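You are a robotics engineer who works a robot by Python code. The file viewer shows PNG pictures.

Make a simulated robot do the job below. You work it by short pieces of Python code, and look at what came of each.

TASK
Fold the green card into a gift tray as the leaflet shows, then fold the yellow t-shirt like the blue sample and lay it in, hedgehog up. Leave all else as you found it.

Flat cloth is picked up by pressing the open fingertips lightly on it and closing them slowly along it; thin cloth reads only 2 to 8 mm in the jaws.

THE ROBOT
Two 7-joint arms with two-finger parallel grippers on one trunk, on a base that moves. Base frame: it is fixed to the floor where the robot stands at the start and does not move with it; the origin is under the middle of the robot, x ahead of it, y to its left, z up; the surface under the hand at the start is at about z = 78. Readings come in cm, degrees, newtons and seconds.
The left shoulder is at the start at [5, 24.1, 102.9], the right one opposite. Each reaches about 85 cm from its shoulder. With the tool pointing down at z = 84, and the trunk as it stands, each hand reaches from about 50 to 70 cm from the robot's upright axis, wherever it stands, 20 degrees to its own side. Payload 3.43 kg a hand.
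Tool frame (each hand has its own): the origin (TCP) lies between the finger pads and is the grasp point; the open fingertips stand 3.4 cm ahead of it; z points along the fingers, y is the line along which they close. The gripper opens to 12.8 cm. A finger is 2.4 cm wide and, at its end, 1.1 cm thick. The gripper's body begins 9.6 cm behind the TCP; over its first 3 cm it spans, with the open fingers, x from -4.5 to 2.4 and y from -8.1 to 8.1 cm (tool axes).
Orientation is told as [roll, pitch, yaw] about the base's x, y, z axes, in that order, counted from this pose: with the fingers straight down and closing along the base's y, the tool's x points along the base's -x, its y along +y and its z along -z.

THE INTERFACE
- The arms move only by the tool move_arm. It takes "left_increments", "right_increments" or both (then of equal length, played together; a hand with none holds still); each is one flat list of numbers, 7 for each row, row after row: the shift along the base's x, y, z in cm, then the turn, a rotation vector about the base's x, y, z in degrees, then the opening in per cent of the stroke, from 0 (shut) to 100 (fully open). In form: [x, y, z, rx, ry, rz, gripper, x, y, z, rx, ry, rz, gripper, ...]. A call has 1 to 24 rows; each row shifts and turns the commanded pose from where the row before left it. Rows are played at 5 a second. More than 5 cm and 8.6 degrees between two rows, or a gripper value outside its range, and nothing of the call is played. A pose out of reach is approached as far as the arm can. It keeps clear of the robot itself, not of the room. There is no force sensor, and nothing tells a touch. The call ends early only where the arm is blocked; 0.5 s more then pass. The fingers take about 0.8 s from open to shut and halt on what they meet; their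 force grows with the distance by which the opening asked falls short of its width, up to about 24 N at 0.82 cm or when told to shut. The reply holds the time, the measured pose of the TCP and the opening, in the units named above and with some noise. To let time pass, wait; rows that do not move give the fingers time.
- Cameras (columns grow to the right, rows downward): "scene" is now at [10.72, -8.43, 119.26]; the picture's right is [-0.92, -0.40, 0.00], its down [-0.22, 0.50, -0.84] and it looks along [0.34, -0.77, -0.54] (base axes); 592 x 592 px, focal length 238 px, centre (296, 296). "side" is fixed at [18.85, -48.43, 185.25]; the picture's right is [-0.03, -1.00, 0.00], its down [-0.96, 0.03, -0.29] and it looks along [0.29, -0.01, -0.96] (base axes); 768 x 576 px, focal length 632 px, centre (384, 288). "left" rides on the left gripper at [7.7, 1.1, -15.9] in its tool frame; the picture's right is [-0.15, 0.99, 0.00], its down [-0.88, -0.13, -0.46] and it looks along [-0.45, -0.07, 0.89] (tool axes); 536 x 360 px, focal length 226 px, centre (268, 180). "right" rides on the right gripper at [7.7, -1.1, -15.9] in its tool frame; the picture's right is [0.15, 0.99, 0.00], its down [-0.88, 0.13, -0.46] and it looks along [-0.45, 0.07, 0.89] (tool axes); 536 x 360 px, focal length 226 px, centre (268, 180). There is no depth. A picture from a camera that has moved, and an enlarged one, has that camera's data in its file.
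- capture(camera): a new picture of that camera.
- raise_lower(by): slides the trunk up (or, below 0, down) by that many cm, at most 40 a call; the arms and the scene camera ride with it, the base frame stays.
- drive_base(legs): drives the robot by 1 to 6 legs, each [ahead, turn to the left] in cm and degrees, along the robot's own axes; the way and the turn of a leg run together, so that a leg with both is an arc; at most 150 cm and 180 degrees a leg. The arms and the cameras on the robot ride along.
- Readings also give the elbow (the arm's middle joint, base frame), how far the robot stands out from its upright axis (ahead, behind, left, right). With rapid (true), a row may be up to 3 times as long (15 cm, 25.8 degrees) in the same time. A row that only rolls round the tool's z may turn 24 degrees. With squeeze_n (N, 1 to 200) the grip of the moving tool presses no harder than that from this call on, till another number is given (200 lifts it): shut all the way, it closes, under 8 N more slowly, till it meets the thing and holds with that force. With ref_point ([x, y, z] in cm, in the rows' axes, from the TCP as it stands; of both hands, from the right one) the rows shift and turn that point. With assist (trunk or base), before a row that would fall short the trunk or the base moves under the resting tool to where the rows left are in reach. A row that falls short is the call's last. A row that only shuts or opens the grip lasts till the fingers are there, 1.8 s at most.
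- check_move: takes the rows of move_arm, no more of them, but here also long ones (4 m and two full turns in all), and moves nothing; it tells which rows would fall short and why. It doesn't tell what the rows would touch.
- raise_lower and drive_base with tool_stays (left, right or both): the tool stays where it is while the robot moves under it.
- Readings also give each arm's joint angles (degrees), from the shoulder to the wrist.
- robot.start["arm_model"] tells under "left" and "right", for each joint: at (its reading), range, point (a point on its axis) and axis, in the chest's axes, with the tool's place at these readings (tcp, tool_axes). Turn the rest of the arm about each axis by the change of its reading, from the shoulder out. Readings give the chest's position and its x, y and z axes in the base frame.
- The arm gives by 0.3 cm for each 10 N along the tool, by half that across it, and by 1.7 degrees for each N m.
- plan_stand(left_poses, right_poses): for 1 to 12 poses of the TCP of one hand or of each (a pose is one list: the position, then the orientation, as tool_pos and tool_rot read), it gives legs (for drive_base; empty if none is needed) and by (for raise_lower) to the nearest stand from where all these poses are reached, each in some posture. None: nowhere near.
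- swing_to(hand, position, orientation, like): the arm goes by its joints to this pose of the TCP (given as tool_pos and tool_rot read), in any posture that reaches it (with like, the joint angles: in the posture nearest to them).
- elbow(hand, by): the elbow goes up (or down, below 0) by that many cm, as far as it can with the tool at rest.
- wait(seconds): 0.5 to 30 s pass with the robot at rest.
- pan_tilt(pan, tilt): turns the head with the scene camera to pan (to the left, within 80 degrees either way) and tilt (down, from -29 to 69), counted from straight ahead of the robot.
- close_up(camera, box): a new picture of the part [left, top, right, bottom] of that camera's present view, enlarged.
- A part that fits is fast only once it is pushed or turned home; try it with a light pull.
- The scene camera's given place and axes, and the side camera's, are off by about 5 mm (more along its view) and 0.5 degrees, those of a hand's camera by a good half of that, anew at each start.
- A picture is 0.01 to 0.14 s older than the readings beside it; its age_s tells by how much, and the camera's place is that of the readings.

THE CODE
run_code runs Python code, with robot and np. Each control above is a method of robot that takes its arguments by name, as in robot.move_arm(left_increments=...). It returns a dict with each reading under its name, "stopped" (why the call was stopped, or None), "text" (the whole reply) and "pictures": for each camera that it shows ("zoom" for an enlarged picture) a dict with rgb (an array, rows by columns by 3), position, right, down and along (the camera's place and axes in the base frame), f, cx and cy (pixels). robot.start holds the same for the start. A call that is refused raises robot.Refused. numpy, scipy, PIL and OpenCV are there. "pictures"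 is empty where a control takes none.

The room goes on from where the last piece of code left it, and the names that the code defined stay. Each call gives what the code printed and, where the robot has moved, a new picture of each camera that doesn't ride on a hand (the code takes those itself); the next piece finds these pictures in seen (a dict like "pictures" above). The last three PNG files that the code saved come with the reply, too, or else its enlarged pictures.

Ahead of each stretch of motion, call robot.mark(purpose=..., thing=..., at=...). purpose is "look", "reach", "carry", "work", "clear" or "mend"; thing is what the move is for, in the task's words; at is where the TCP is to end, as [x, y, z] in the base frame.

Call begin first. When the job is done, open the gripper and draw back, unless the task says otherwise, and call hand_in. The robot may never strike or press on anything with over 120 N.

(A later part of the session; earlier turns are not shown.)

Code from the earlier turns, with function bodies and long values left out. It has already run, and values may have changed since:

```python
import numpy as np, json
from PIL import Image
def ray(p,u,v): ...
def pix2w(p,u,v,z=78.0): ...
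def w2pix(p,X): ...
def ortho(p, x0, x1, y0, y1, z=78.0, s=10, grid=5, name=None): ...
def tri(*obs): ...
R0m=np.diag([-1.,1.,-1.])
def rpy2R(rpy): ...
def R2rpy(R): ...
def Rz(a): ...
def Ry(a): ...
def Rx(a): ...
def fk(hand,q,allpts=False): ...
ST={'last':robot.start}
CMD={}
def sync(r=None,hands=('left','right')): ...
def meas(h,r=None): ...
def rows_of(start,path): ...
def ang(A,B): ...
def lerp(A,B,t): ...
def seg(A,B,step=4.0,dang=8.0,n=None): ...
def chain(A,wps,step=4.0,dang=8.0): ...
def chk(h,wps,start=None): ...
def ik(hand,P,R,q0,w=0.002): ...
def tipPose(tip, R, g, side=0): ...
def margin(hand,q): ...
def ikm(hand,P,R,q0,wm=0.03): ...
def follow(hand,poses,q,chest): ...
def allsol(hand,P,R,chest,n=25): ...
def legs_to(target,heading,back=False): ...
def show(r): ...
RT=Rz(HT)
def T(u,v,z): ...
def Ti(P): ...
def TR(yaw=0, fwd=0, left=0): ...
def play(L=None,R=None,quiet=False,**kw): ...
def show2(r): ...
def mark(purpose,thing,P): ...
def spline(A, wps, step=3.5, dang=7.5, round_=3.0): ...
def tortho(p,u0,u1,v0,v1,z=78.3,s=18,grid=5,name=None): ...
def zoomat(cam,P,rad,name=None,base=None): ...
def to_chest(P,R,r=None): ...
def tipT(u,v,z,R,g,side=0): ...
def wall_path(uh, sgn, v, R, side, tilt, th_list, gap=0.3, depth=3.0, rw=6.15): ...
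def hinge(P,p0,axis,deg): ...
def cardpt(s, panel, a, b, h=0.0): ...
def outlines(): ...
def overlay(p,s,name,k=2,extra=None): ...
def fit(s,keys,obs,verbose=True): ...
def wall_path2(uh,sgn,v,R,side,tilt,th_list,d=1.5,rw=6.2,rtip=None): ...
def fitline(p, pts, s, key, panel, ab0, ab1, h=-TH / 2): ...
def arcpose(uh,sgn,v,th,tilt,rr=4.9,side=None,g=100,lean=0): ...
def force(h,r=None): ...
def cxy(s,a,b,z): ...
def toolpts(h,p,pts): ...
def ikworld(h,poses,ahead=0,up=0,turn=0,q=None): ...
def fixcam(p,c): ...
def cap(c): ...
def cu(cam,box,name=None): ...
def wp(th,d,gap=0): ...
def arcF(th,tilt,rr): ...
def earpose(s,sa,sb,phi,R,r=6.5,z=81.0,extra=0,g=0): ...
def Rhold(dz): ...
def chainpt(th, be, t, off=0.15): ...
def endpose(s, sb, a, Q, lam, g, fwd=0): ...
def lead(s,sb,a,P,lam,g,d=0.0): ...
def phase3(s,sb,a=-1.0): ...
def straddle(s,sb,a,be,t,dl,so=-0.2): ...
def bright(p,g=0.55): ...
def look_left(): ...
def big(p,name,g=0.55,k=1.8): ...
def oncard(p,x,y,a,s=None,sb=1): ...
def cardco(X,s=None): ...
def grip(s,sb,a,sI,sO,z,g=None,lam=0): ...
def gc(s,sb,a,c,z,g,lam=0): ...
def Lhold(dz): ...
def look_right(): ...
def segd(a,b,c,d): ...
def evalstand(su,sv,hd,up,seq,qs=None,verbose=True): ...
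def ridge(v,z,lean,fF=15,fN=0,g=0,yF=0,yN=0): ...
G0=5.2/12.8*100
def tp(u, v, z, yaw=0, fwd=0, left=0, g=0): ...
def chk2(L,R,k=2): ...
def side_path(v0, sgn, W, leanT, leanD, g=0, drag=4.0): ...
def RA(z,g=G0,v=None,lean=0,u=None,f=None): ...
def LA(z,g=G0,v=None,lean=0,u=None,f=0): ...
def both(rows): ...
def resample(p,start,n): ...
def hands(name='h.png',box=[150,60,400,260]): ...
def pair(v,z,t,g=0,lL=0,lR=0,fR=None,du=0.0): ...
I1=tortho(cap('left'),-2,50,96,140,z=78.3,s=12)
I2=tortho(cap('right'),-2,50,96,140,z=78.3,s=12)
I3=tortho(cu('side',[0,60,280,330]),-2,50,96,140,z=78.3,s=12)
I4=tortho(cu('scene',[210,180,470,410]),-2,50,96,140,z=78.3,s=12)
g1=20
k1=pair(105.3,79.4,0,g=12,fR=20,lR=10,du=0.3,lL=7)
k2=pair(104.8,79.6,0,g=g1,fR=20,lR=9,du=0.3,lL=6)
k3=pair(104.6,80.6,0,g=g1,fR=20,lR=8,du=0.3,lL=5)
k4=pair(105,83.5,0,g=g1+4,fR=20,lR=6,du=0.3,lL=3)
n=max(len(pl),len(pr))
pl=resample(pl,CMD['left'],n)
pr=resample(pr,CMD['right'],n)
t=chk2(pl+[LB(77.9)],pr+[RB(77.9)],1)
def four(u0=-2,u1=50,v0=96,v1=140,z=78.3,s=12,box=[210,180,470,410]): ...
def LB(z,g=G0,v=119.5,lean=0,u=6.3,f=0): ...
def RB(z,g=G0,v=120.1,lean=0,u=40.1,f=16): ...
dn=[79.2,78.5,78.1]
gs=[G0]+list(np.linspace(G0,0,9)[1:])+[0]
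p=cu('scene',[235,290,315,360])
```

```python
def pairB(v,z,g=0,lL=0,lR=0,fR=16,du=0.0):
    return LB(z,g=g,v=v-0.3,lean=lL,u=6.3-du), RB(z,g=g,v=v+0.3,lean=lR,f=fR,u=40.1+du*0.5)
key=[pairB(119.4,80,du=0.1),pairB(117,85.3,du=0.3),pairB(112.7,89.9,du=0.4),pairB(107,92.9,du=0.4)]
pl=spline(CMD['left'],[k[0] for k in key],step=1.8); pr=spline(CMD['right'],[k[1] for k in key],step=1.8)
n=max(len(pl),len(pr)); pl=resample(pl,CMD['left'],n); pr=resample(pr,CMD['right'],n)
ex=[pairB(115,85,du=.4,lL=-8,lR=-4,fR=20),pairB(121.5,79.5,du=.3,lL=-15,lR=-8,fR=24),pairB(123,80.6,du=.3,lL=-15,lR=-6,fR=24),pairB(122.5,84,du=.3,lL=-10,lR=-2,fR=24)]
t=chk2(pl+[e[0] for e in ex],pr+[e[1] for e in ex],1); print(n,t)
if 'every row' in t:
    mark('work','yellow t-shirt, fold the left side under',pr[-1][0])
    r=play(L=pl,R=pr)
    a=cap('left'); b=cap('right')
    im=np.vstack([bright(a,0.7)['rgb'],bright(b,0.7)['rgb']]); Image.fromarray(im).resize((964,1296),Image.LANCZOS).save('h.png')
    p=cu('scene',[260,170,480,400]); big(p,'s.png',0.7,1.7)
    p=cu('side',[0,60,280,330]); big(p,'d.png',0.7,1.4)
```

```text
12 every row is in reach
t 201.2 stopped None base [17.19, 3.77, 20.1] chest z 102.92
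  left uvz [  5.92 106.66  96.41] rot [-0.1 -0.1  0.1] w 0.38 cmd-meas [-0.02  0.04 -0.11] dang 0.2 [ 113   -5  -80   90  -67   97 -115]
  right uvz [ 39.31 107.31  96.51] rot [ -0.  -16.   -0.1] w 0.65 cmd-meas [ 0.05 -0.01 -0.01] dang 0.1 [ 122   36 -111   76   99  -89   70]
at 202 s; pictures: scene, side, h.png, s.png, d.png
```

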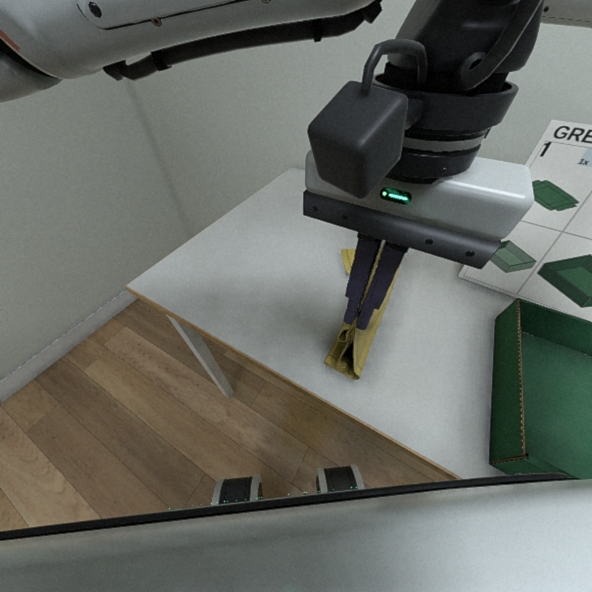

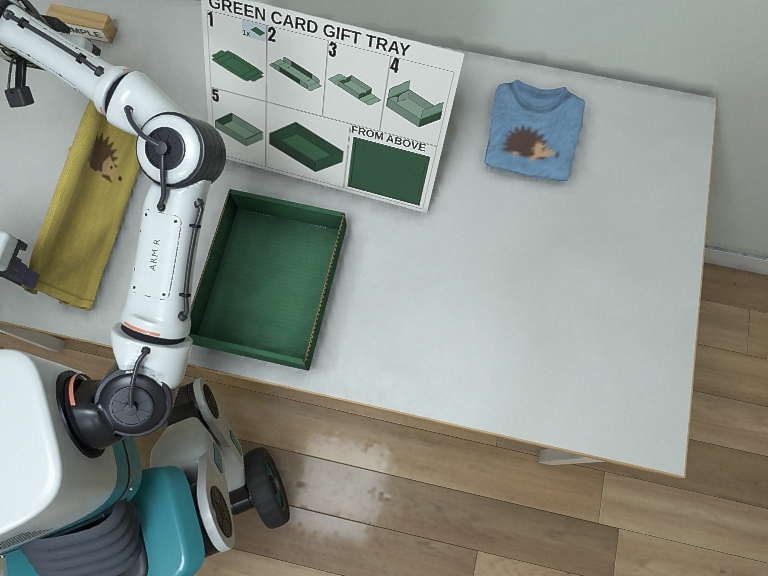

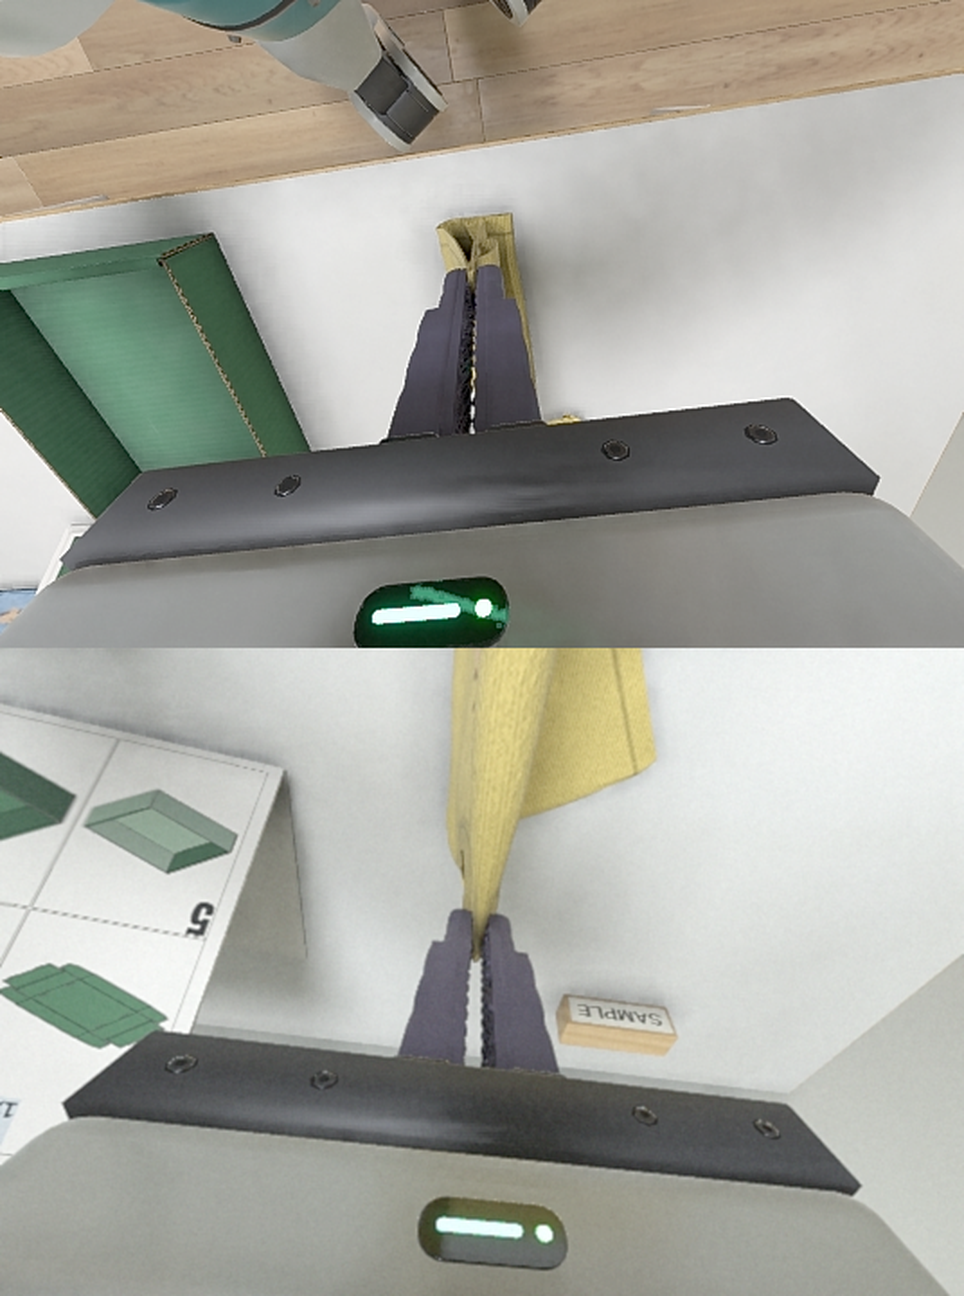

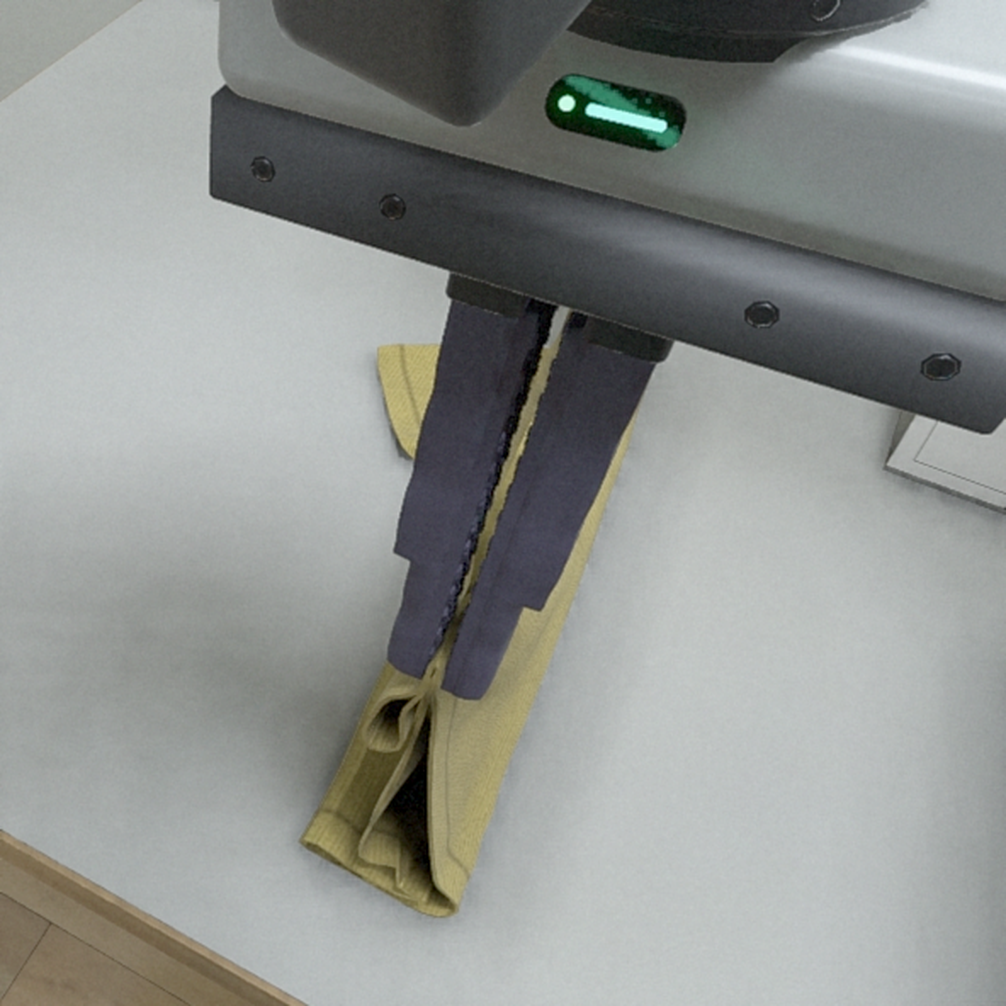

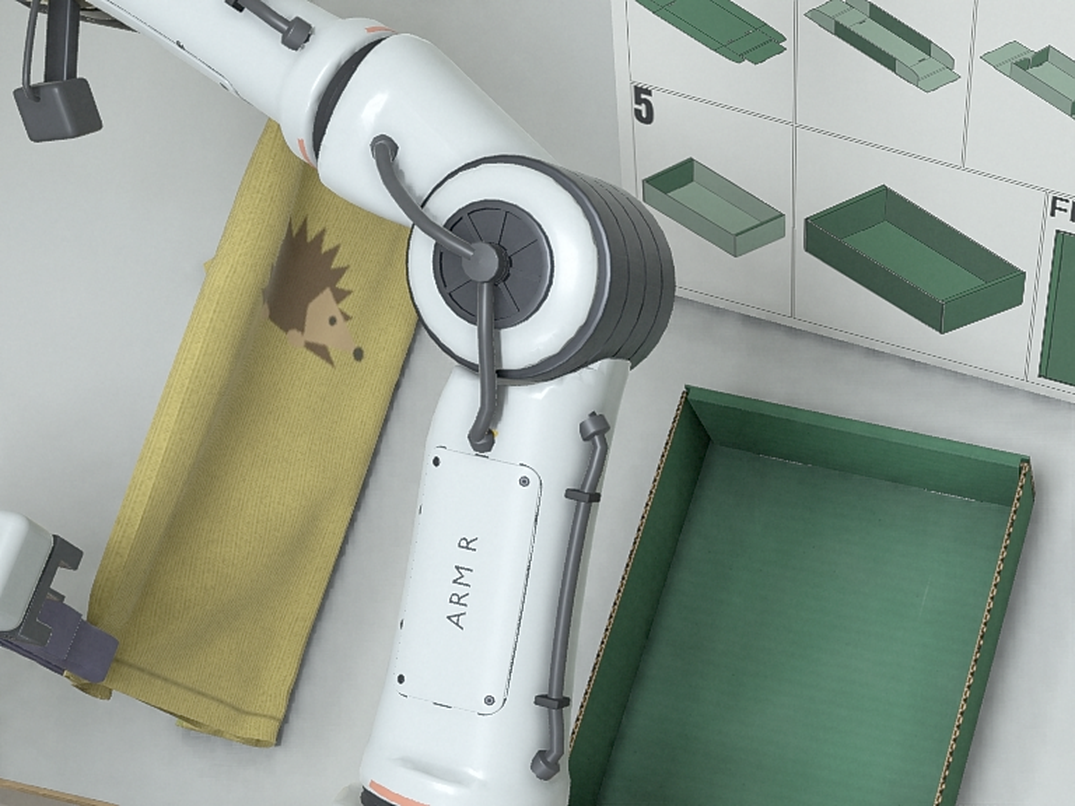

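```python
p=cu('scene',[315,315,380,385]); big(p,'s.png',0.6,1.7)
a=cu('left',[225,105,305,175]); big(a,'a.png',0.7,1.6)
b=cu('right',[220,0,400,180]); big(b,'d.png',0.9,1.6)
```

```text
at 202 s; pictures: s.png, a.png, d.png
```

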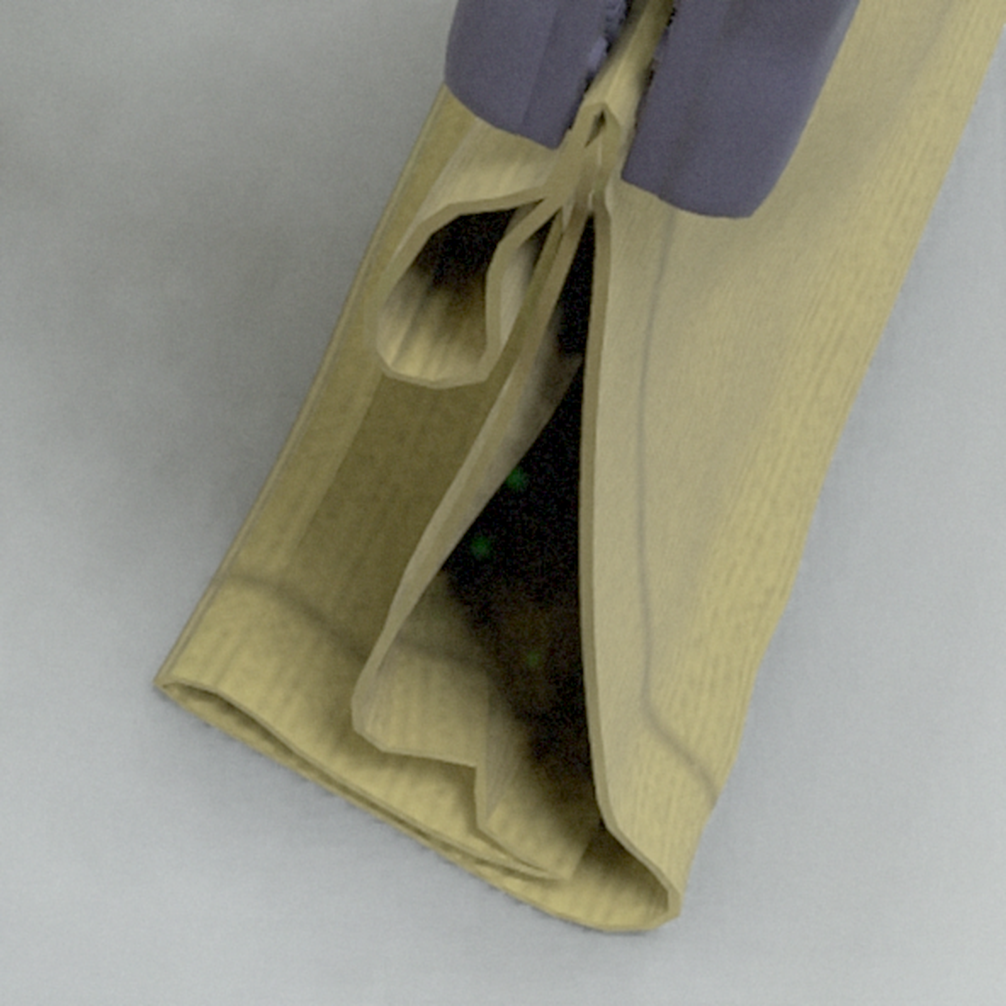

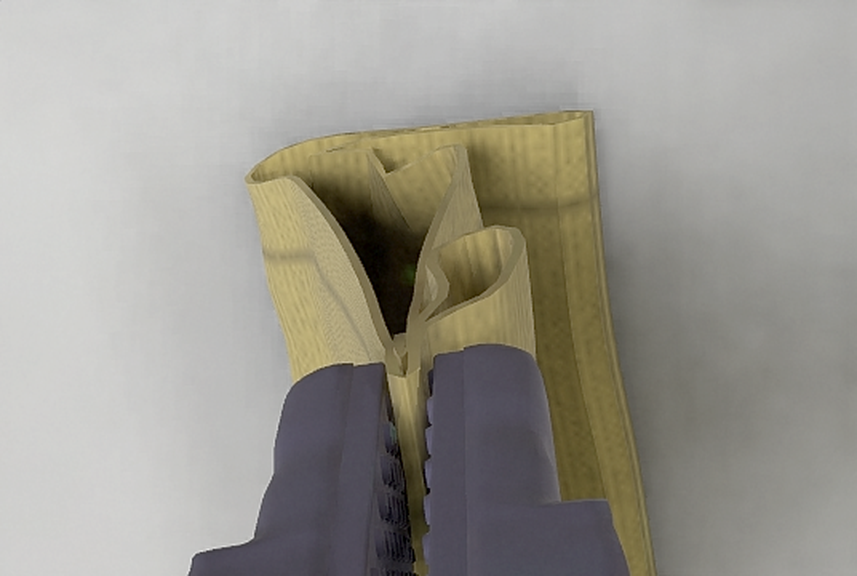

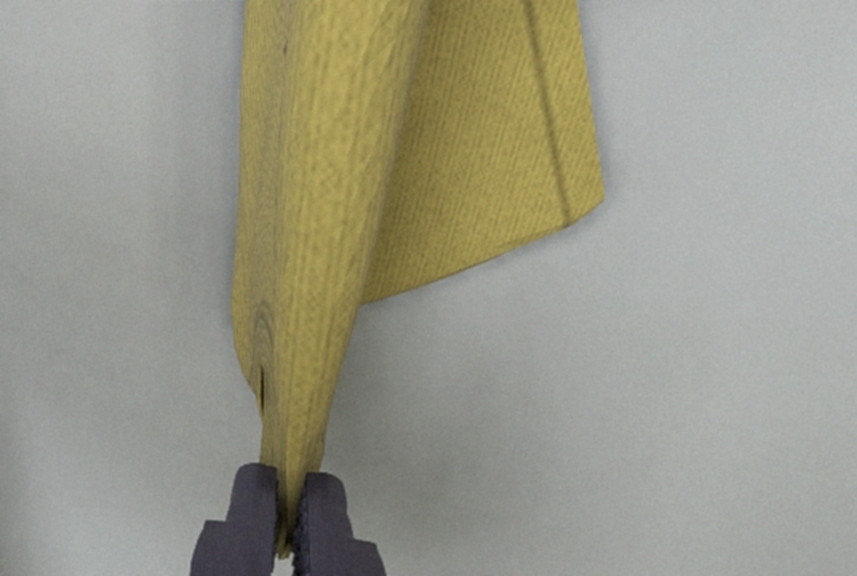

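```python
key=[pairB(110,90.6,du=.4,lL=-3,lR=-1,fR=17),pairB(113.7,86.6,du=.4,lL=-7,lR=-3,fR=19),pairB(116.9,82.7,du=.4,lL=-11,lR=-6,fR=21),pairB(119.4,80.6,du=.4,lL=-14,lR=-8,fR=23),pairB(121.5,79.3,du=.3,lL=-15,lR=-8,fR=24)]
pl=spline(CMD['left'],[k[0] for k in key],step=1.6); pr=spline(CMD['right'],[k[1] for k in key],step=1.6)
n=max(len(pl),len(pr)); pl=resample(pl,CMD['left'],n); pr=resample(pr,CMD['right'],n)
t=chk2(pl,pr,1); print(n,t)
if 'every row' in t:
    mark('work','yellow t-shirt, fold the left side under',pr[-1][0])
    r=play(L=pl,R=pr)
    four()
    p=cu('scene',[230,200,430,400]); big(p,'s.png',0.7,1.7)
    a,b=hands()
```

```text
13 every row is in reach
t 205.5 stopped None base [17.18, 3.77, 20.1] chest z 102.85
  left uvz [  5.99 121.98  82.74] rot [-15.   -0.1  -0. ] w 0.36 cmd-meas [ 0.01  0.1  -0.16] dang 0.1 [  92   26  -87  103  -77   83 -138]
  right uvz [ 38.76 122.21  82.9 ] rot [ -8.5 -24.    3.5] w 0.65 cmd-meas [ 0.11  0.03 -0.04] dang 0.3 [ 102    6 -116   49   90  -81   76]
at 205 s; pictures: scene, side, o.png, s.png, h.png
```

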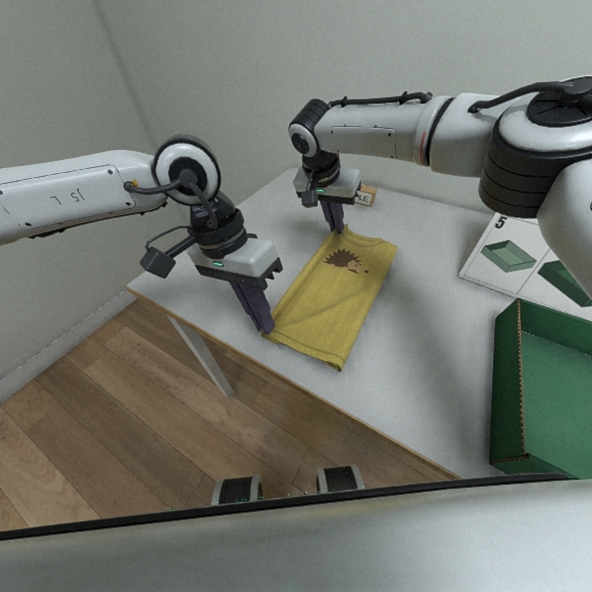

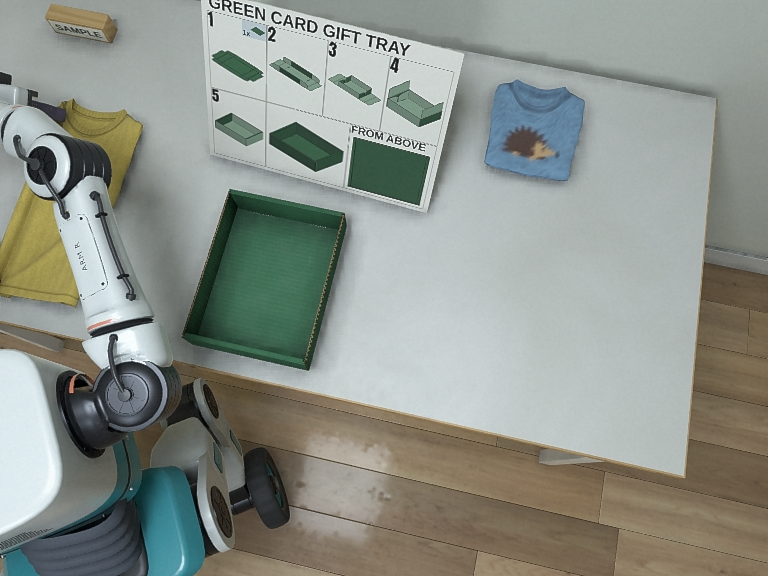

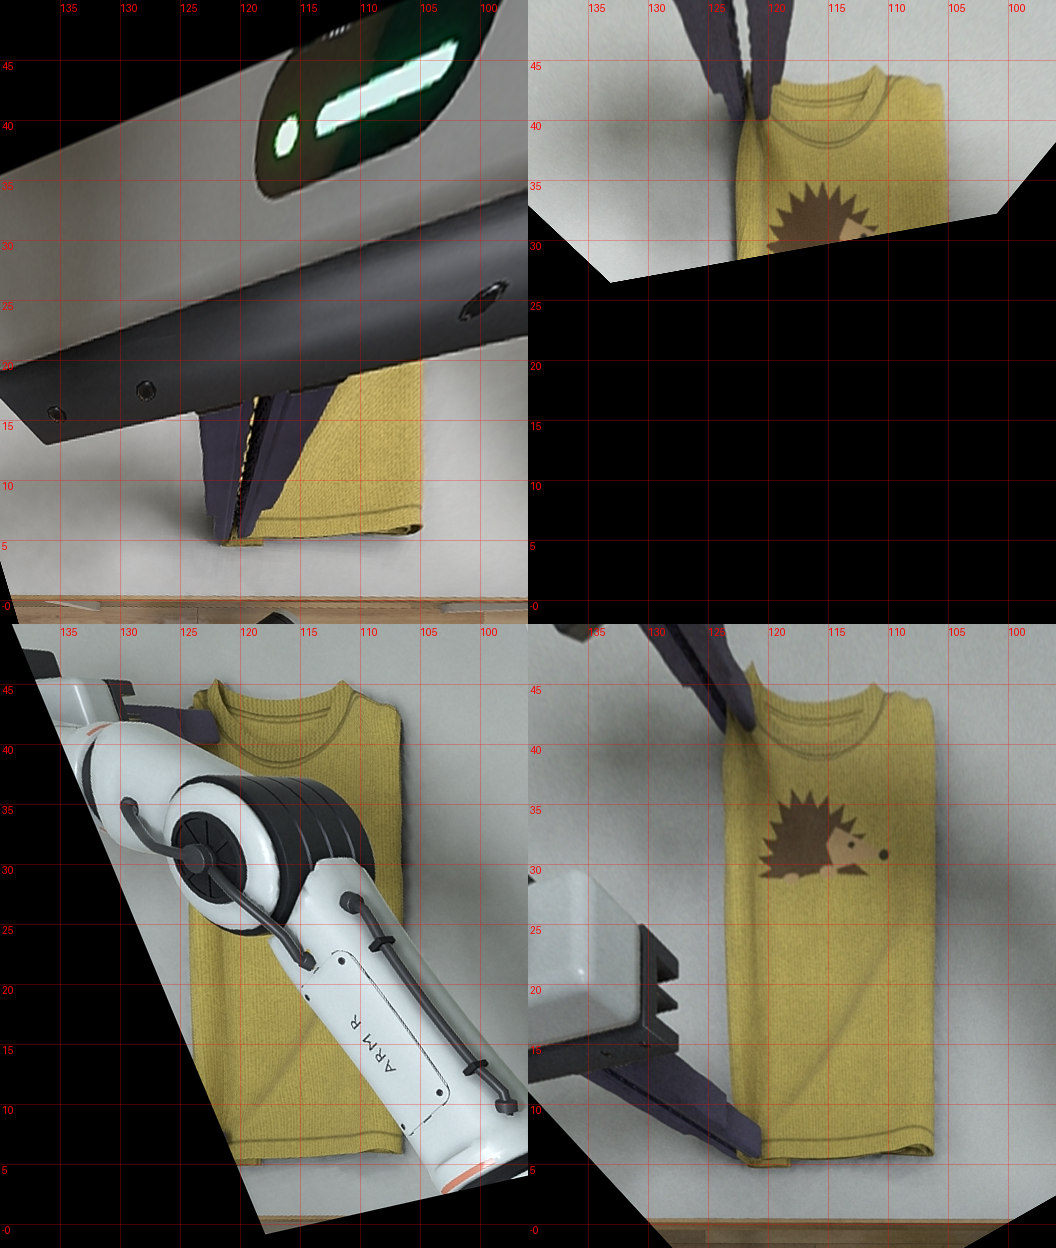

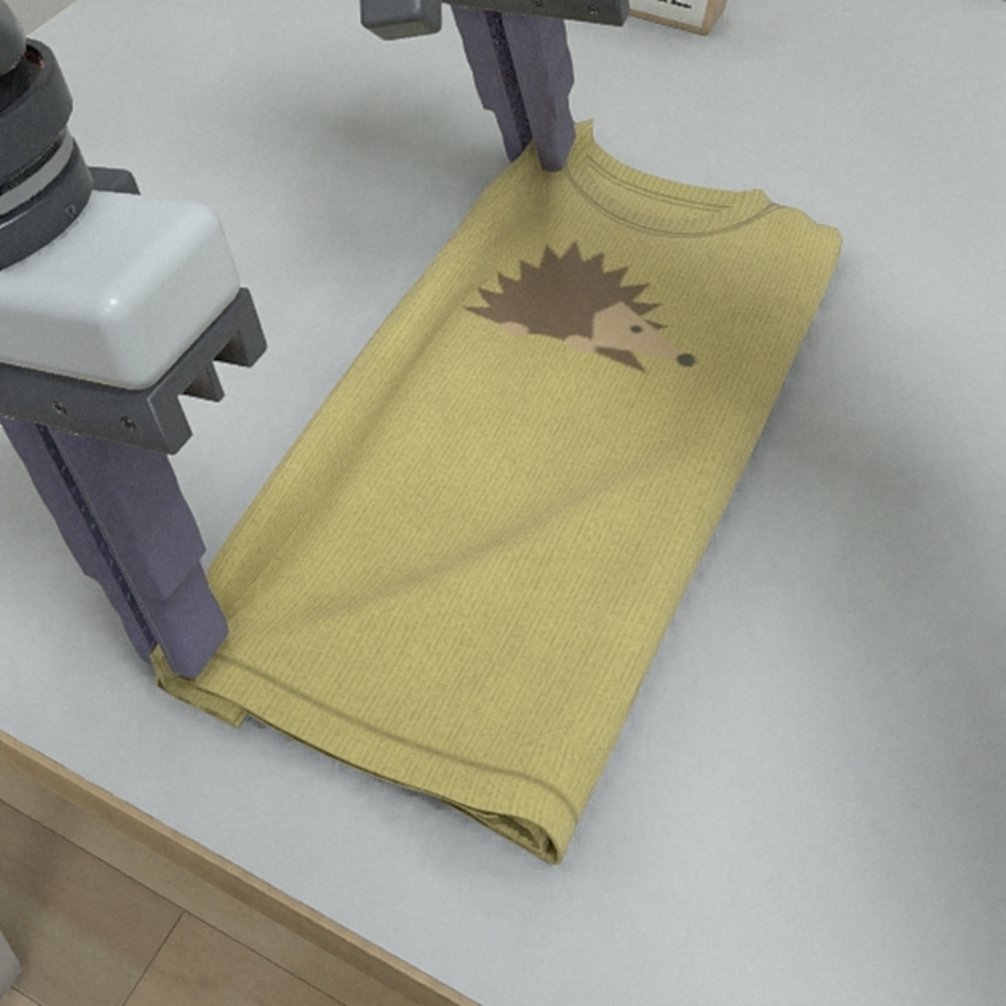

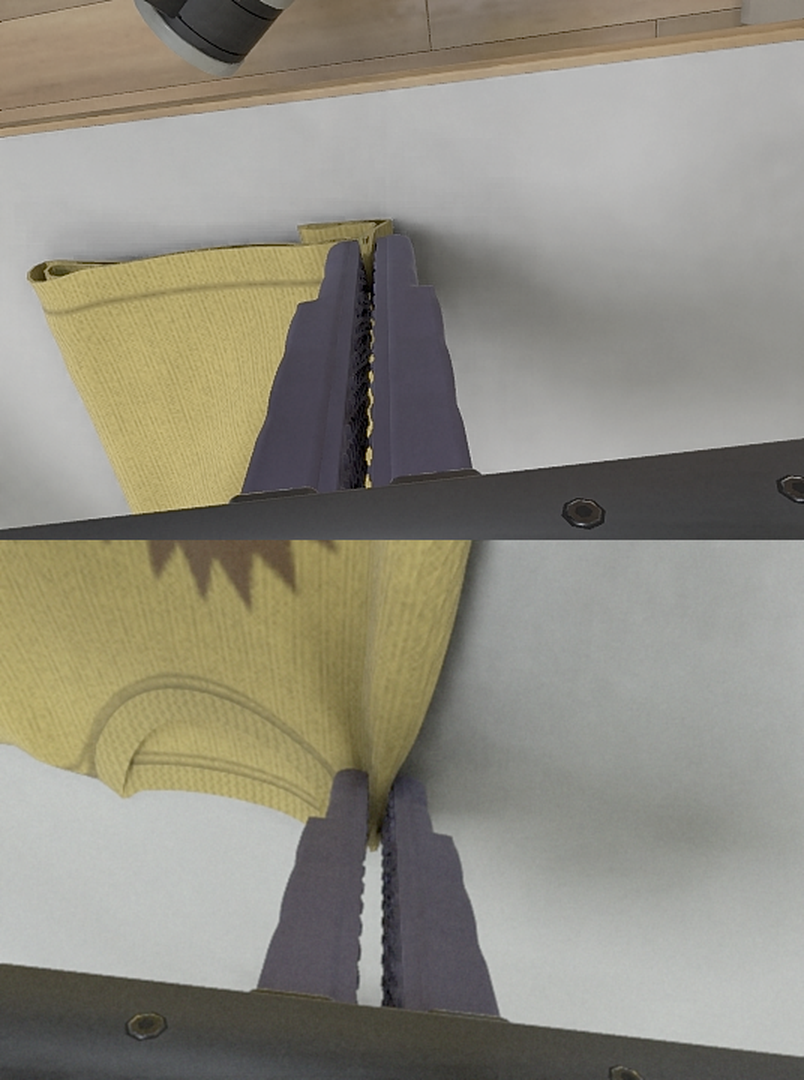

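```python
def HP(u,vc,z,g=0,half=6.4,lean=15,f=0,lz=True):
    # both hands closing along u, leaning apart; returns (left,right)
    dz=1.0*np.sin(np.radians(lean)) if lz else 0
    RL=RT@Ry(-f)@Rx(-lean)@Rz(-90)@R0m; RR=RT@Ry(-f)@Rx(lean)@Rz(90)@R0m
    return tipT(u,vc+half,z+dz,RL,g), tipT(u,vc-half,z+dz,RR,g)
def D(p): return {'left':p[0],'right':p[1]}
r=ST['last']; qs={h:np.array(r[h+'_joint angles'],float) for h in ('left','right')}
seq=[('pre',D(HP(24.5,114.8,85))),('pinch',D(HP(24.5,114.8,78.2))),('lift',D(HP(24.5,112,104))),('mid',D(HP(25,93,105))),('over',D(HP(27,74,105))),('touch',D(HP(27,74,96.5))),('half',D(HP(18,74,89,f=5))),('end',D(HP(9.5,74,80.5,f=12))),('out',D(HP(9,74,90,f=5)))]
for hd,up in ((-5,0),(-5,8),(-15,8),(5,8)):
    print('heading',hd,'up',up); evalstand(-25,97.7,hd,up,seq,qs)
print('present'); evalstand(-25,97.7,34.6,0,seq[:3],qs)
print(robot.start['arm_model']['left'])
```

```text
heading -5 up 0
pre      l [ 145   48 -147  129  -97   51 -172] e12.7 m0 wr[35 25  4] r [101  -7 -90  59 107 -81 -29] e0.0 m16 wr[49  8  8] gap 15
pinch    l [ 134   49 -147  127 -105   47 -172] e11.2 m0 wr[36 25 -2] r [ 92  -6 -90  61  99 -77 -28] e0.0 m17 wr[49  8  2] gap 15
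lift     l [  99   46  -49  103  -75  115 -172] e12.9 m0 wr[37 27 26] r [ 126  -14 -104   32  139  -97  -45] e0.0 m9 wr[49  5 27] gap 16
mid      l [  99   19  -49   88  -85  115 -172] e8.7 m0 wr[41 12 27] r [ 132   15 -112   57  141  -96  -54] e0.0 m19 wr[ 51 -14  28] gap 20
over     l [ 109   -1  -66   68  -90   95 -172] e9.6 m0 wr[42 -3 25] r [ 132   26 -125   43  140 -106  -79] e0.0 m9 wr[ 55 -32  28] gap 22
touch    l [ 105    1  -76   74  -90   87 -172] e8.4 m0 wr[43 -5 18] r [ 128   35 -123   61  135  -93  -74] e0.0 m22 wr[ 55 -32  20] gap 21
half     l [ 101    1  -80   88  -90   85 -172] e2.8 m0 wr[38 -7 12] r [ 132   59 -122  101  121  -79  -60] e0.0 m25 wr[ 44 -33  12] gap 20
end      l [ 107   -1  -97  104  -92   68 -159] e0.0 m13 wr[30 -8  3] r [ 127   83 -122  130  100  -72  -51] e0.0 m14 wr[ 32 -34   3] gap 19
out      l [ 100   -1  -75   96  -87   90 -167] e0.0 m5 wr[32 -8 13] r [ 136   74 -115  119  118  -88  -50] e0.0 m25 wr[ 35 -34  13] gap 19
heading -5 up 8
pre      l [ 132   49 -147  126 -107   47 -172] e11.0 m0 wr[36 26 -3] r [ 91  -6 -90  61  98 -77 -28] e0.0 m17 wr[49  8  0] gap 15
pinch    l [ 120   49 -147  121 -115   41 -172] e9.6 m0 wr[37 27 -9] r [ 82  -6 -90  60  90 -73 -30] e0.0 m17 wr[49  8 -6] gap 16
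lift     l [  88   47  -48  110  -82  115 -172] e12.5 m0 wr[38 25 19] r [114  -6 -90  52 119 -90 -34] e0.0 m17 wr[49  5 19] gap 16
mid      l [  92   22  -54   96  -90  111 -172] e8.1 m0 wr[42 11 20] r [ 120   23 -100   72  126  -90  -45] e0.0 m25 wr[ 51 -14  20] gap 19
over     l [ 105    1  -75   74  -90   87 -172] e8.4 m0 wr[43 -4 18] r [ 128   35 -123   61  135  -94  -75] e0.0 m21 wr[ 55 -32  20] gap 21
touch    l [ 102    3  -87   79  -90   76 -172] e7.5 m0 wr[44 -5 10] r [ 121   40 -122   71  130  -84  -72] e0.0 m25 wr[ 55 -32  12] gap 21
half     l [ 100    2  -94   90  -90   71 -172] e2.2 m0 wr[39 -7  4] r [ 122   62 -122  105  113  -71  -59] e0.0 m25 wr[ 44 -33   4] gap 19
end      l [ 101   -4 -107  104 -102   62 -154] e0.0 m18 wr[30 -8 -5] r [ 111   83 -122  130   88  -61  -51] e0.0 m14 wr[ 32 -34  -5] gap 19
out      l [  99    0  -88  100  -90   77 -165] e0.0 m7 wr[32 -8  5] r [ 122   78 -113  125  108  -79  -51] e0.0 m19 wr[ 35 -34   5] gap 19
heading -15 up 8
pre      l [ 136   65 -147  132 -106   63 -172] e11.3 m0 wr[33 30 -2] r [ 91 -23 -90  43 100 -79 -40] e0.0 m0 wr[47 16  0] gap 14
pinch    l [ 123   65 -147  127 -116   55 -172] e10.1 m0 wr[34 31 -9] r [ 81 -23 -90  42  92 -75 -41] e0.2 m0 wr[47 16 -6] gap 14
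lift     l [  87   61  -45  116  -77  115 -172] e11.4 m0 wr[34 31 19] r [115 -23 -90  32 122 -93 -46] e0.3 m0 wr[47 13 19] gap 15
mid      l [  89   33  -49  102  -86  115 -172] e6.2 m0 wr[41 19 20] r [ 120    6 -104   56  133  -90  -55] e0.0 m25 wr[53 -5 20] gap 19
over     l [ 102   11  -71   79  -90   94 -172] e6.5 m0 wr[46  3 19] r [ 121   16 -122   41  141  -97  -83] e0.0 m18 wr[ 60 -22  20] gap 21
touch    l [ 100   14  -83   84  -90   83 -172] e5.7 m0 wr[46  3 11] r [ 116   21 -122   54  137  -85  -80] e0.0 m25 wr[ 60 -22  12] gap 20
half     l [  98   14  -91   96  -90   75 -172] e0.4 m0 wr[41  0  4] r [ 118   43 -122   95  121  -66  -66] e0.0 m25 wr[ 49 -25   4] gap 19
end      l [  95    8 -103  112 -109   70 -147] e0.0 m25 wr[31 -2 -5] r [ 109   63 -122  122   94  -54  -53] e0.0 m22 wr[ 38 -28  -5] gap 19
out      l [ 101   11  -90  109  -90   77 -157] e0.0 m15 wr[33 -2  5] r [ 118   60 -113  116  112  -73  -55] e0.0 m28 wr[ 40 -28   5] gap 19
heading 5 up 8
pre      l [ 130   34 -147  120 -107   33 -172] e11.1 m0 wr[39 21 -4] r [ 94  10 -95  76 100 -72 -19] e0.0 m33 wr[50 -1  0] gap 16
pinch    l [ 119   33 -147  115 -114   30 -172] e9.7 m0 wr[ 40  22 -10] r [ 88   9 -99  75  96 -66 -20] e0.0 m32 wr[50 -1 -6] gap 17
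lift     l [  88   33  -50  104  -88  115 -172] e14.1 m0 wr[40 17 19] r [112  10 -87  68 114 -90 -24] e0.0 m25 wr[49 -3 19] gap 16
mid      l [  98   14  -64   93  -90  100 -172] e10.1 m0 wr[40  4 19] r [ 123   39 -102   84  124  -90  -38] e0.0 m25 wr[ 48 -22  20] gap 19
over     l [ 107   -9  -78   70  -90   80 -172] e10.3 m0 wr[ 39 -11  17] r [ 136   52 -124   74  128  -96  -67] e0.0 m19 wr[ 49 -41  20] gap 22
touch    l [ 105   -8  -90   74  -90   70 -172] e9.3 m0 wr[ 40 -12   9] r [ 127   59 -122   83  122  -87  -66] e0.0 m25 wr[ 49 -41  12] gap 21
half     l [ 103   -9  -96   85  -90   67 -172] e3.9 m0 wr[ 35 -13   3] r [ 127   81 -122  114  106  -79  -55] e0.0 m25 wr[ 37 -41   4] gap 20
end      l [  98  -13 -104   96 -101   62 -163] e0.0 m9 wr[ 28 -13  -5] r [ 114  105 -122  137   84  -70  -54] e0.0 m7 wr[ 26 -39  -5] gap 19
out      l [  98  -10  -87   92  -90   78 -172] e0.3 m0 wr[ 30 -13   5] r [ 124   98 -110  132  104  -90  -49] e0.0 m12 wr[ 28 -40   5] gap 19
present
pre      l [ 125   -5 -147   66 -164  -55 -109] e9.3 m0 wr[54  4  5] r [110  54 -99 109 103 -78  -1] e0.0 m35 wr[ 43 -25   8] gap 19
pinch    l [ 118   -4 -147   71 -164  -43 -115] e9.8 m0 wr[53  5 -2] r [ 103   55 -103  111   96  -70   -1] e0.0 m33 wr[ 43 -25   2] gap 20
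lift     l [ 132  -14 -147   34 -164  -90  -91] e7.1 m0 wr[54  1 25] r [ 145   46 -116   91  130  -91  -13] e0.0 m24 wr[ 41 -27  27] gap 20
{'at': [97.62, 6.53, -77.29, 82.26, -84.14, 104.38, -102.68], 'range': [[-66.0, 170.0], [-23.0, 147.0], [-147.0, 147.0], [2.0, 144.0], [-164.0, 164.0], [-115.0, 115.0], [-172.0, 172.0]], 'point': [[5.0, 17.67, 0.0], [5.0, 24.11, 0.0], [14.16, 25.17, 1.22], [35.69, 25.7, 4.55], [39.66, 17.12, 7.13], [44.0, -2.16, 12.2], [44.0, -2.16, 6.7]], 'axis': [[0.0, -1.0, 0.0], [-0.1325, 0.0, 0.9912], [-0.9847, -0.1137, -0.1317], [0.1541, -0.2186, -0.9636], [-0.2126, 0.945, -0.2484], [0.9756, 0.2196, 0.0002], [-0.0002, 0.0, 1.0]], 'slides': [False, False, False, False, False, False, False], 'tcp': [44.0, -2.16, -11.4], 'tool_axes': [[-1.0, -0.0001, -0.0002], [-0.0001, 1.0, 0.0], [0.0002, 0.0, -1.0]]}
at 205 s; pictures: none, as the robot has not moved
```

```python
def HP(u,vc,z,g=0,half=6.4,lean=14,f=0):
    dz=1.0*np.sin(np.radians(lean))
    RL=RT@Ry(-f)@Rx(-lean)@Rz(90)@R0m; RR=RT@Ry(-f)@Rx(lean)@Rz(90)@R0m
    return tipT(u,vc+half,z+dz,RL,g), tipT(u,vc-half,z+dz,RR,g)
seq=[('pre',D(HP(24.5,114.8,85))),('pinch',D(HP(24.5,114.8,78.2))),('lift',D(HP(24.5,112,104))),('mid',D(HP(25,93,105))),('over',D(HP(27,74,105))),('touch',D(HP(27,74,96.5))),('half',D(HP(18,74,89,f=5))),('end',D(HP(9.5,74,80.5,f=12))),('out',D(HP(9,74,90,f=5)))]
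qs2=dict(qs); qs2['left']=qs['left']+[0,0,0,0,0,0,90]
for hd,up in ((-5,0),(-5,8),(-10,8),(0,8)):
    print('heading',hd,'up',up); evalstand(-25,97.7,hd,up,seq,qs2)
print('present'); evalstand(-25,97.7,34.6,0,seq[:3],qs2)
```

```text
heading -5 up 0
pre      l [102  60 -90  96 -73  90 -48] e0.0 m25 wr[47 34  9] r [101  -8 -90  58 107 -82 -29] e0.0 m15 wr[49  8  9] gap 19
pinch    l [ 95  62 -93  98 -77  81 -49] e0.0 m34 wr[47 34  2] r [ 92  -7 -90  60  99 -78 -28] e0.0 m16 wr[49  8  2] gap 19
lift     l [ 143   41 -124   75  -43   97  -56] e0.0 m18 wr[47 31 28] r [ 126  -16 -105   30  139  -99  -45] e0.0 m7 wr[49  6 28] gap 19
mid      l [ 138   16 -119   64  -34   90  -43] e0.0 m25 wr[49 13 29] r [ 132   15 -113   57  141  -96  -54] e0.0 m19 wr[ 51 -13  29] gap 19
over     l [121 -23 -93  11 -58 102 -43] e1.5 m0 wr[51 -5 28] r [ 132   26 -125   44  140 -106  -79] e0.0 m9 wr[ 55 -32  29] gap 20
touch    l [115 -16 -97  30 -57  93 -37] e0.0 m7 wr[53 -6 20] r [ 128   35 -123   62  134  -93  -74] e0.0 m22 wr[ 55 -32  20] gap 19
half     l [115  -1 -97  79 -68  73  -8] e0.0 m22 wr[42 -7 12] r [ 132   58 -122  102  121  -80  -59] e0.0 m25 wr[ 44 -33  12] gap 19
end      l [ 99  -2 -91 103 -98  78  20] e0.0 m21 wr[30 -8  3] r [ 128   82 -122  131  100  -73  -50] e0.0 m13 wr[ 32 -34   3] gap 19
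out      l [115   0 -89  94 -73  76  10] e0.0 m23 wr[33 -8 13] r [ 136   74 -115  120  118  -88  -50] e0.0 m24 wr[ 35 -34  13] gap 19
heading -5 up 8
pre      l [ 90  62 -89  98 -79  82 -49] e0.0 m33 wr[47 34  1] r [ 91  -7 -90  60  97 -78 -28] e0.0 m16 wr[49  8  1] gap 19
pinch    l [ 83  61 -93  97 -83  73 -51] e0.0 m42 wr[47 34 -6] r [ 82  -7 -90  59  90 -74 -30] e0.0 m16 wr[49  8 -6] gap 19
lift     l [ 132   49 -116   87  -53   90  -50] e0.0 m25 wr[47 31 20] r [115  -7 -91  51 120 -90 -35] e0.0 m16 wr[49  6 20] gap 19
mid      l [ 128   23 -110   78  -48   83  -35] e0.0 m32 wr[49 13 21] r [ 120   22 -101   71  126  -90  -46] e0.0 m25 wr[ 51 -13  21] gap 19
over     l [116 -17 -99  28 -55  93 -38] e0.0 m6 wr[53 -6 21] r [ 128   34 -123   61  135  -94  -74] e0.0 m21 wr[ 55 -32  21] gap 19
touch    l [104  -9 -90  45 -71  86 -29] e0.0 m14 wr[53 -6 12] r [ 121   40 -122   71  129  -84  -72] e0.0 m25 wr[ 55 -32  12] gap 19
half     l [ 98   0 -91  83 -87  76  -2] e0.0 m23 wr[42 -7  4] r [ 122   61 -122  106  113  -71  -58] e0.0 m25 wr[ 44 -33   4] gap 19
end      l [  80   -1  -91  103 -115   82   19] e0.0 m22 wr[30 -8 -5] r [ 111   82 -122  130   87  -61  -49] e0.0 m14 wr[ 32 -34  -5] gap 19
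out      l [100   0 -89  99 -89  77  15] e0.0 m23 wr[33 -8  5] r [ 122   78 -113  125  107  -80  -50] e0.0 m19 wr[ 35 -34   5] gap 19
heading -10 up 8
pre      l [ 89  71 -88 103 -80  82 -48] e0.0 m33 wr[44 38  1] r [ 91 -15 -90  52  98 -79 -34] e0.0 m8 wr[48 13  1] gap 19
pinch    l [ 83  70 -92 102 -84  72 -50] e0.0 m42 wr[44 38 -6] r [ 82 -16 -90  50  91 -75 -35] e0.0 m7 wr[48 13 -6] gap 19
lift     l [ 140   56 -122   92  -54   91  -48] e0.0 m24 wr[44 35 20] r [116 -16 -93  41 123 -91 -41] e0.0 m7 wr[49 10 20] gap 19
mid      l [ 132   29 -116   84  -46   80  -33] e0.0 m31 wr[48 17 21] r [ 120   14 -102   64  129  -90  -50] e0.0 m25 wr[52 -9 21] gap 19
over     l [116  -5 -96  43 -59  91 -30] e0.0 m18 wr[53 -2 21] r [ 125   25 -123   52  138  -95  -78] e0.0 m20 wr[ 58 -27  21] gap 19
touch    l [105   0 -91  56 -71  84 -24] e0.0 m23 wr[53 -2 12] r [ 119   30 -122   63  133  -84  -76] e0.0 m25 wr[ 58 -27  12] gap 19
half     l [102   7 -96  89 -83  72   1] e0.0 m30 wr[42 -4  4] r [ 120   52 -122  101  116  -68  -61] e0.0 m25 wr[ 46 -29   4] gap 19
end      l [  95    2 -102  107 -107   70   28] e0.0 m25 wr[30 -6 -5] r [ 110   72 -122  126   90  -58  -50] e0.0 m18 wr[ 35 -31  -5] gap 19
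out      l [100   5 -89 104 -89  77  19] e0.0 m28 wr[33 -5  5] r [ 120   68 -114  121  109  -76  -52] e0.0 m23 wr[ 38 -31   5] gap 19
heading 0 up 8
pre      l [ 90  53 -88  93 -79  82 -51] e0.0 m33 wr[50 30  1] r [ 92   1 -91  68  97 -77 -24] e0.0 m24 wr[49  4  1] gap 19
pinch    l [ 83  52 -91  92 -83  74 -53] e0.0 m41 wr[50 30 -6] r [ 83   1 -91  67  89 -73 -25] e0.0 m24 wr[49  4 -6] gap 19
lift     l [ 127   42 -111   82  -53   90  -52] e0.0 m25 wr[50 27 20] r [114   2 -90  60 117 -90 -29] e0.0 m25 wr[49  1 20] gap 19
mid      l [ 124   16 -106   71  -49   85  -38] e0.0 m30 wr[50  8 21] r [ 122   30 -101   78  125  -90  -42] e0.0 m25 wr[ 50 -18  21] gap 19
over     l [114 -23 -90  22 -63  94 -40] e0.9 m0 wr[ 51 -10  20] r [ 132   43 -123   68  131  -94  -70] e0.0 m21 wr[ 52 -37  21] gap 19
touch    l [104 -20 -90  32 -70  87 -37] e0.0 m3 wr[ 52 -11  12] r [ 124   49 -122   77  125  -85  -68] e0.0 m25 wr[ 52 -37  12] gap 19
half     l [ 97  -6 -90  77 -86  76  -7] e0.0 m17 wr[ 41 -11   4] r [ 124   71 -122  110  109  -75  -56] e0.0 m25 wr[ 41 -37   4] gap 19
end      l [  80   -6  -90   99 -115   82   15] e0.0 m17 wr[ 29 -11  -5] r [ 112   93 -122  134   85  -65  -50] e0.0 m10 wr[ 29 -37  -5] gap 19
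out      l [101  -6 -90  95 -87  76  11] e0.0 m17 wr[ 32 -11   5] r [ 123   87 -112  129  105  -84  -49] e0.0 m15 wr[ 32 -37   5] gap 19
present
pre      l [102 -13 -99  28 -61  93 -82] e0.0 m10 wr[58 -3  9] r [110  53 -99 108 104 -79  -1] e0.0 m36 wr[ 43 -25   9] gap 19
pinch    l [ 92 -11 -90  34 -74  89 -80] e0.0 m12 wr[58 -3  2] r [ 103   54 -103  110   96  -71    0] e0.0 m34 wr[ 43 -25   2] gap 19
lift     l [ 120  -23 -106    8  -43  107  -85] e2.8 m0 wr[53 -3 27] r [ 146   45 -117   90  131  -91  -14] e0.0 m24 wr[ 42 -27  28] gap 19
at 205 s; pictures: none, as the robot has not moved
```

```python
from scipy.spatial import cKDTree
def gripcloud(h):
    pts=[]
    def box(x0,x1,y0,y1,z0,z1):
        for x in np.linspace(x0,x1,6):
            for y in np.linspace(y0,y1,12):
                for z in np.linspace(z0,z1,5): pts.append((x,y,z))
    box(-4.5,2.4,-8.1,8.1,-15.5,-9.6); box(-1.3,1.3,-5,5,-9.6,3.4); s=1.1 if h=='left' else -1.1; box(5.5,11,s-2.2,s+2.2,-20,-15)
    for a in np.linspace(0,2*np.pi,16):
        for z in np.linspace(-15,-30,8): pts.append((5.2*np.cos(a),5.2*np.sin(a),z))
    return np.array(pts)
GC={h:gripcloud(h) for h in ('left','right')}
def gap(a,b): return cKDTree(GC['left']@a[1].T+a[0]).query(GC['right']@b[1].T+b[0])[0].min()
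G1=6.6/12.8*100
k1=pairB(122.1,79.4,g=12,du=.3,lL=-15,lR=-8,fR=24); k2=pairB(122.6,79.6,g=20,du=.3,lL=-15,lR=-7,fR=24); k3=pairB(122.8,80.6,g=20,du=.3,lL=-15,lR=-6,fR=24); k4=pairB(122.8,83.2,g=24,du=.3,lL=-15,lR=-3,fR=23)
relL=[k1[0],k2[0],k2[0],k3[0],lerp(k3[0],k4[0],0.5),k4[0]]; relR=[k1[1],k2[1],k2[1],k3[1],lerp(k3[1],k4[1],0.5),k4[1]]
pre=HP(24.5,114.8,83.5,g=G1)
pl=spline(k4[0],[tp(7,123,85,yaw=12,left=-15,g=30),tp(13.5,123.5,85,yaw=65,left=-15,g=42),pre[0]])
pr=spline(k4[1],[tp(38.5,119,85,yaw=10,fwd=18,left=2,g=30),tp(31,108,85,yaw=58,fwd=6,left=12,g=42),pre[1]])
n=max(len(pl),len(pr)); pl=resample(pl,k4[0],n); pr=resample(pr,k4[1],n)
gp=[round(gap(a,b),1) for a,b in zip(pl,pr)]; print(gp)
t=chk2(relL+pl,relR+pr,1); print(n,t)
if 'every row' in t and min(gp)>3:
    mark('clear','yellow t-shirt, left fold',k4[1][0]); play(L=relL,R=relR,quiet=True)
    mark('reach','yellow t-shirt, both sides at mid-length',pre[1][0]); r=play(L=pl,R=pr)
    four()
    p=cu('scene',[230,200,430,400]); big(p,'s.png',0.7,1.7)
```

```text
[np.float64(8.7), np.float64(8.5), np.float64(10.4), np.float64(9.3), np.float64(9.1), np.float64(10.2), np.float64(10.6), np.float64(9.6), np.float64(8.5), np.float64(9.2), np.float64(7.1), np.float64(7.0), np.float64(6.3)]
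13 every row is in reach
t 210.7 stopped None base [17.18, 3.77, 20.1] chest z 102.77
  left uvz [ 24.49 121.94  87.19] rot [-0.  13.8 90.3] w 6.55 cmd-meas [ 0.01  0.09 -0.15] dang 0.4 [ 99 -12 -93  32 -68  92 -79]
  right uvz [ 24.42 107.58  87.12] rot [  0.1 -13.9  89.9] w 6.96 cmd-meas [ 0.08 -0.   -0.08] dang 0.2 [ 113   53 -105  109  104  -75   -1]
at 211 s; pictures: scene, side, o.png, s.png
```

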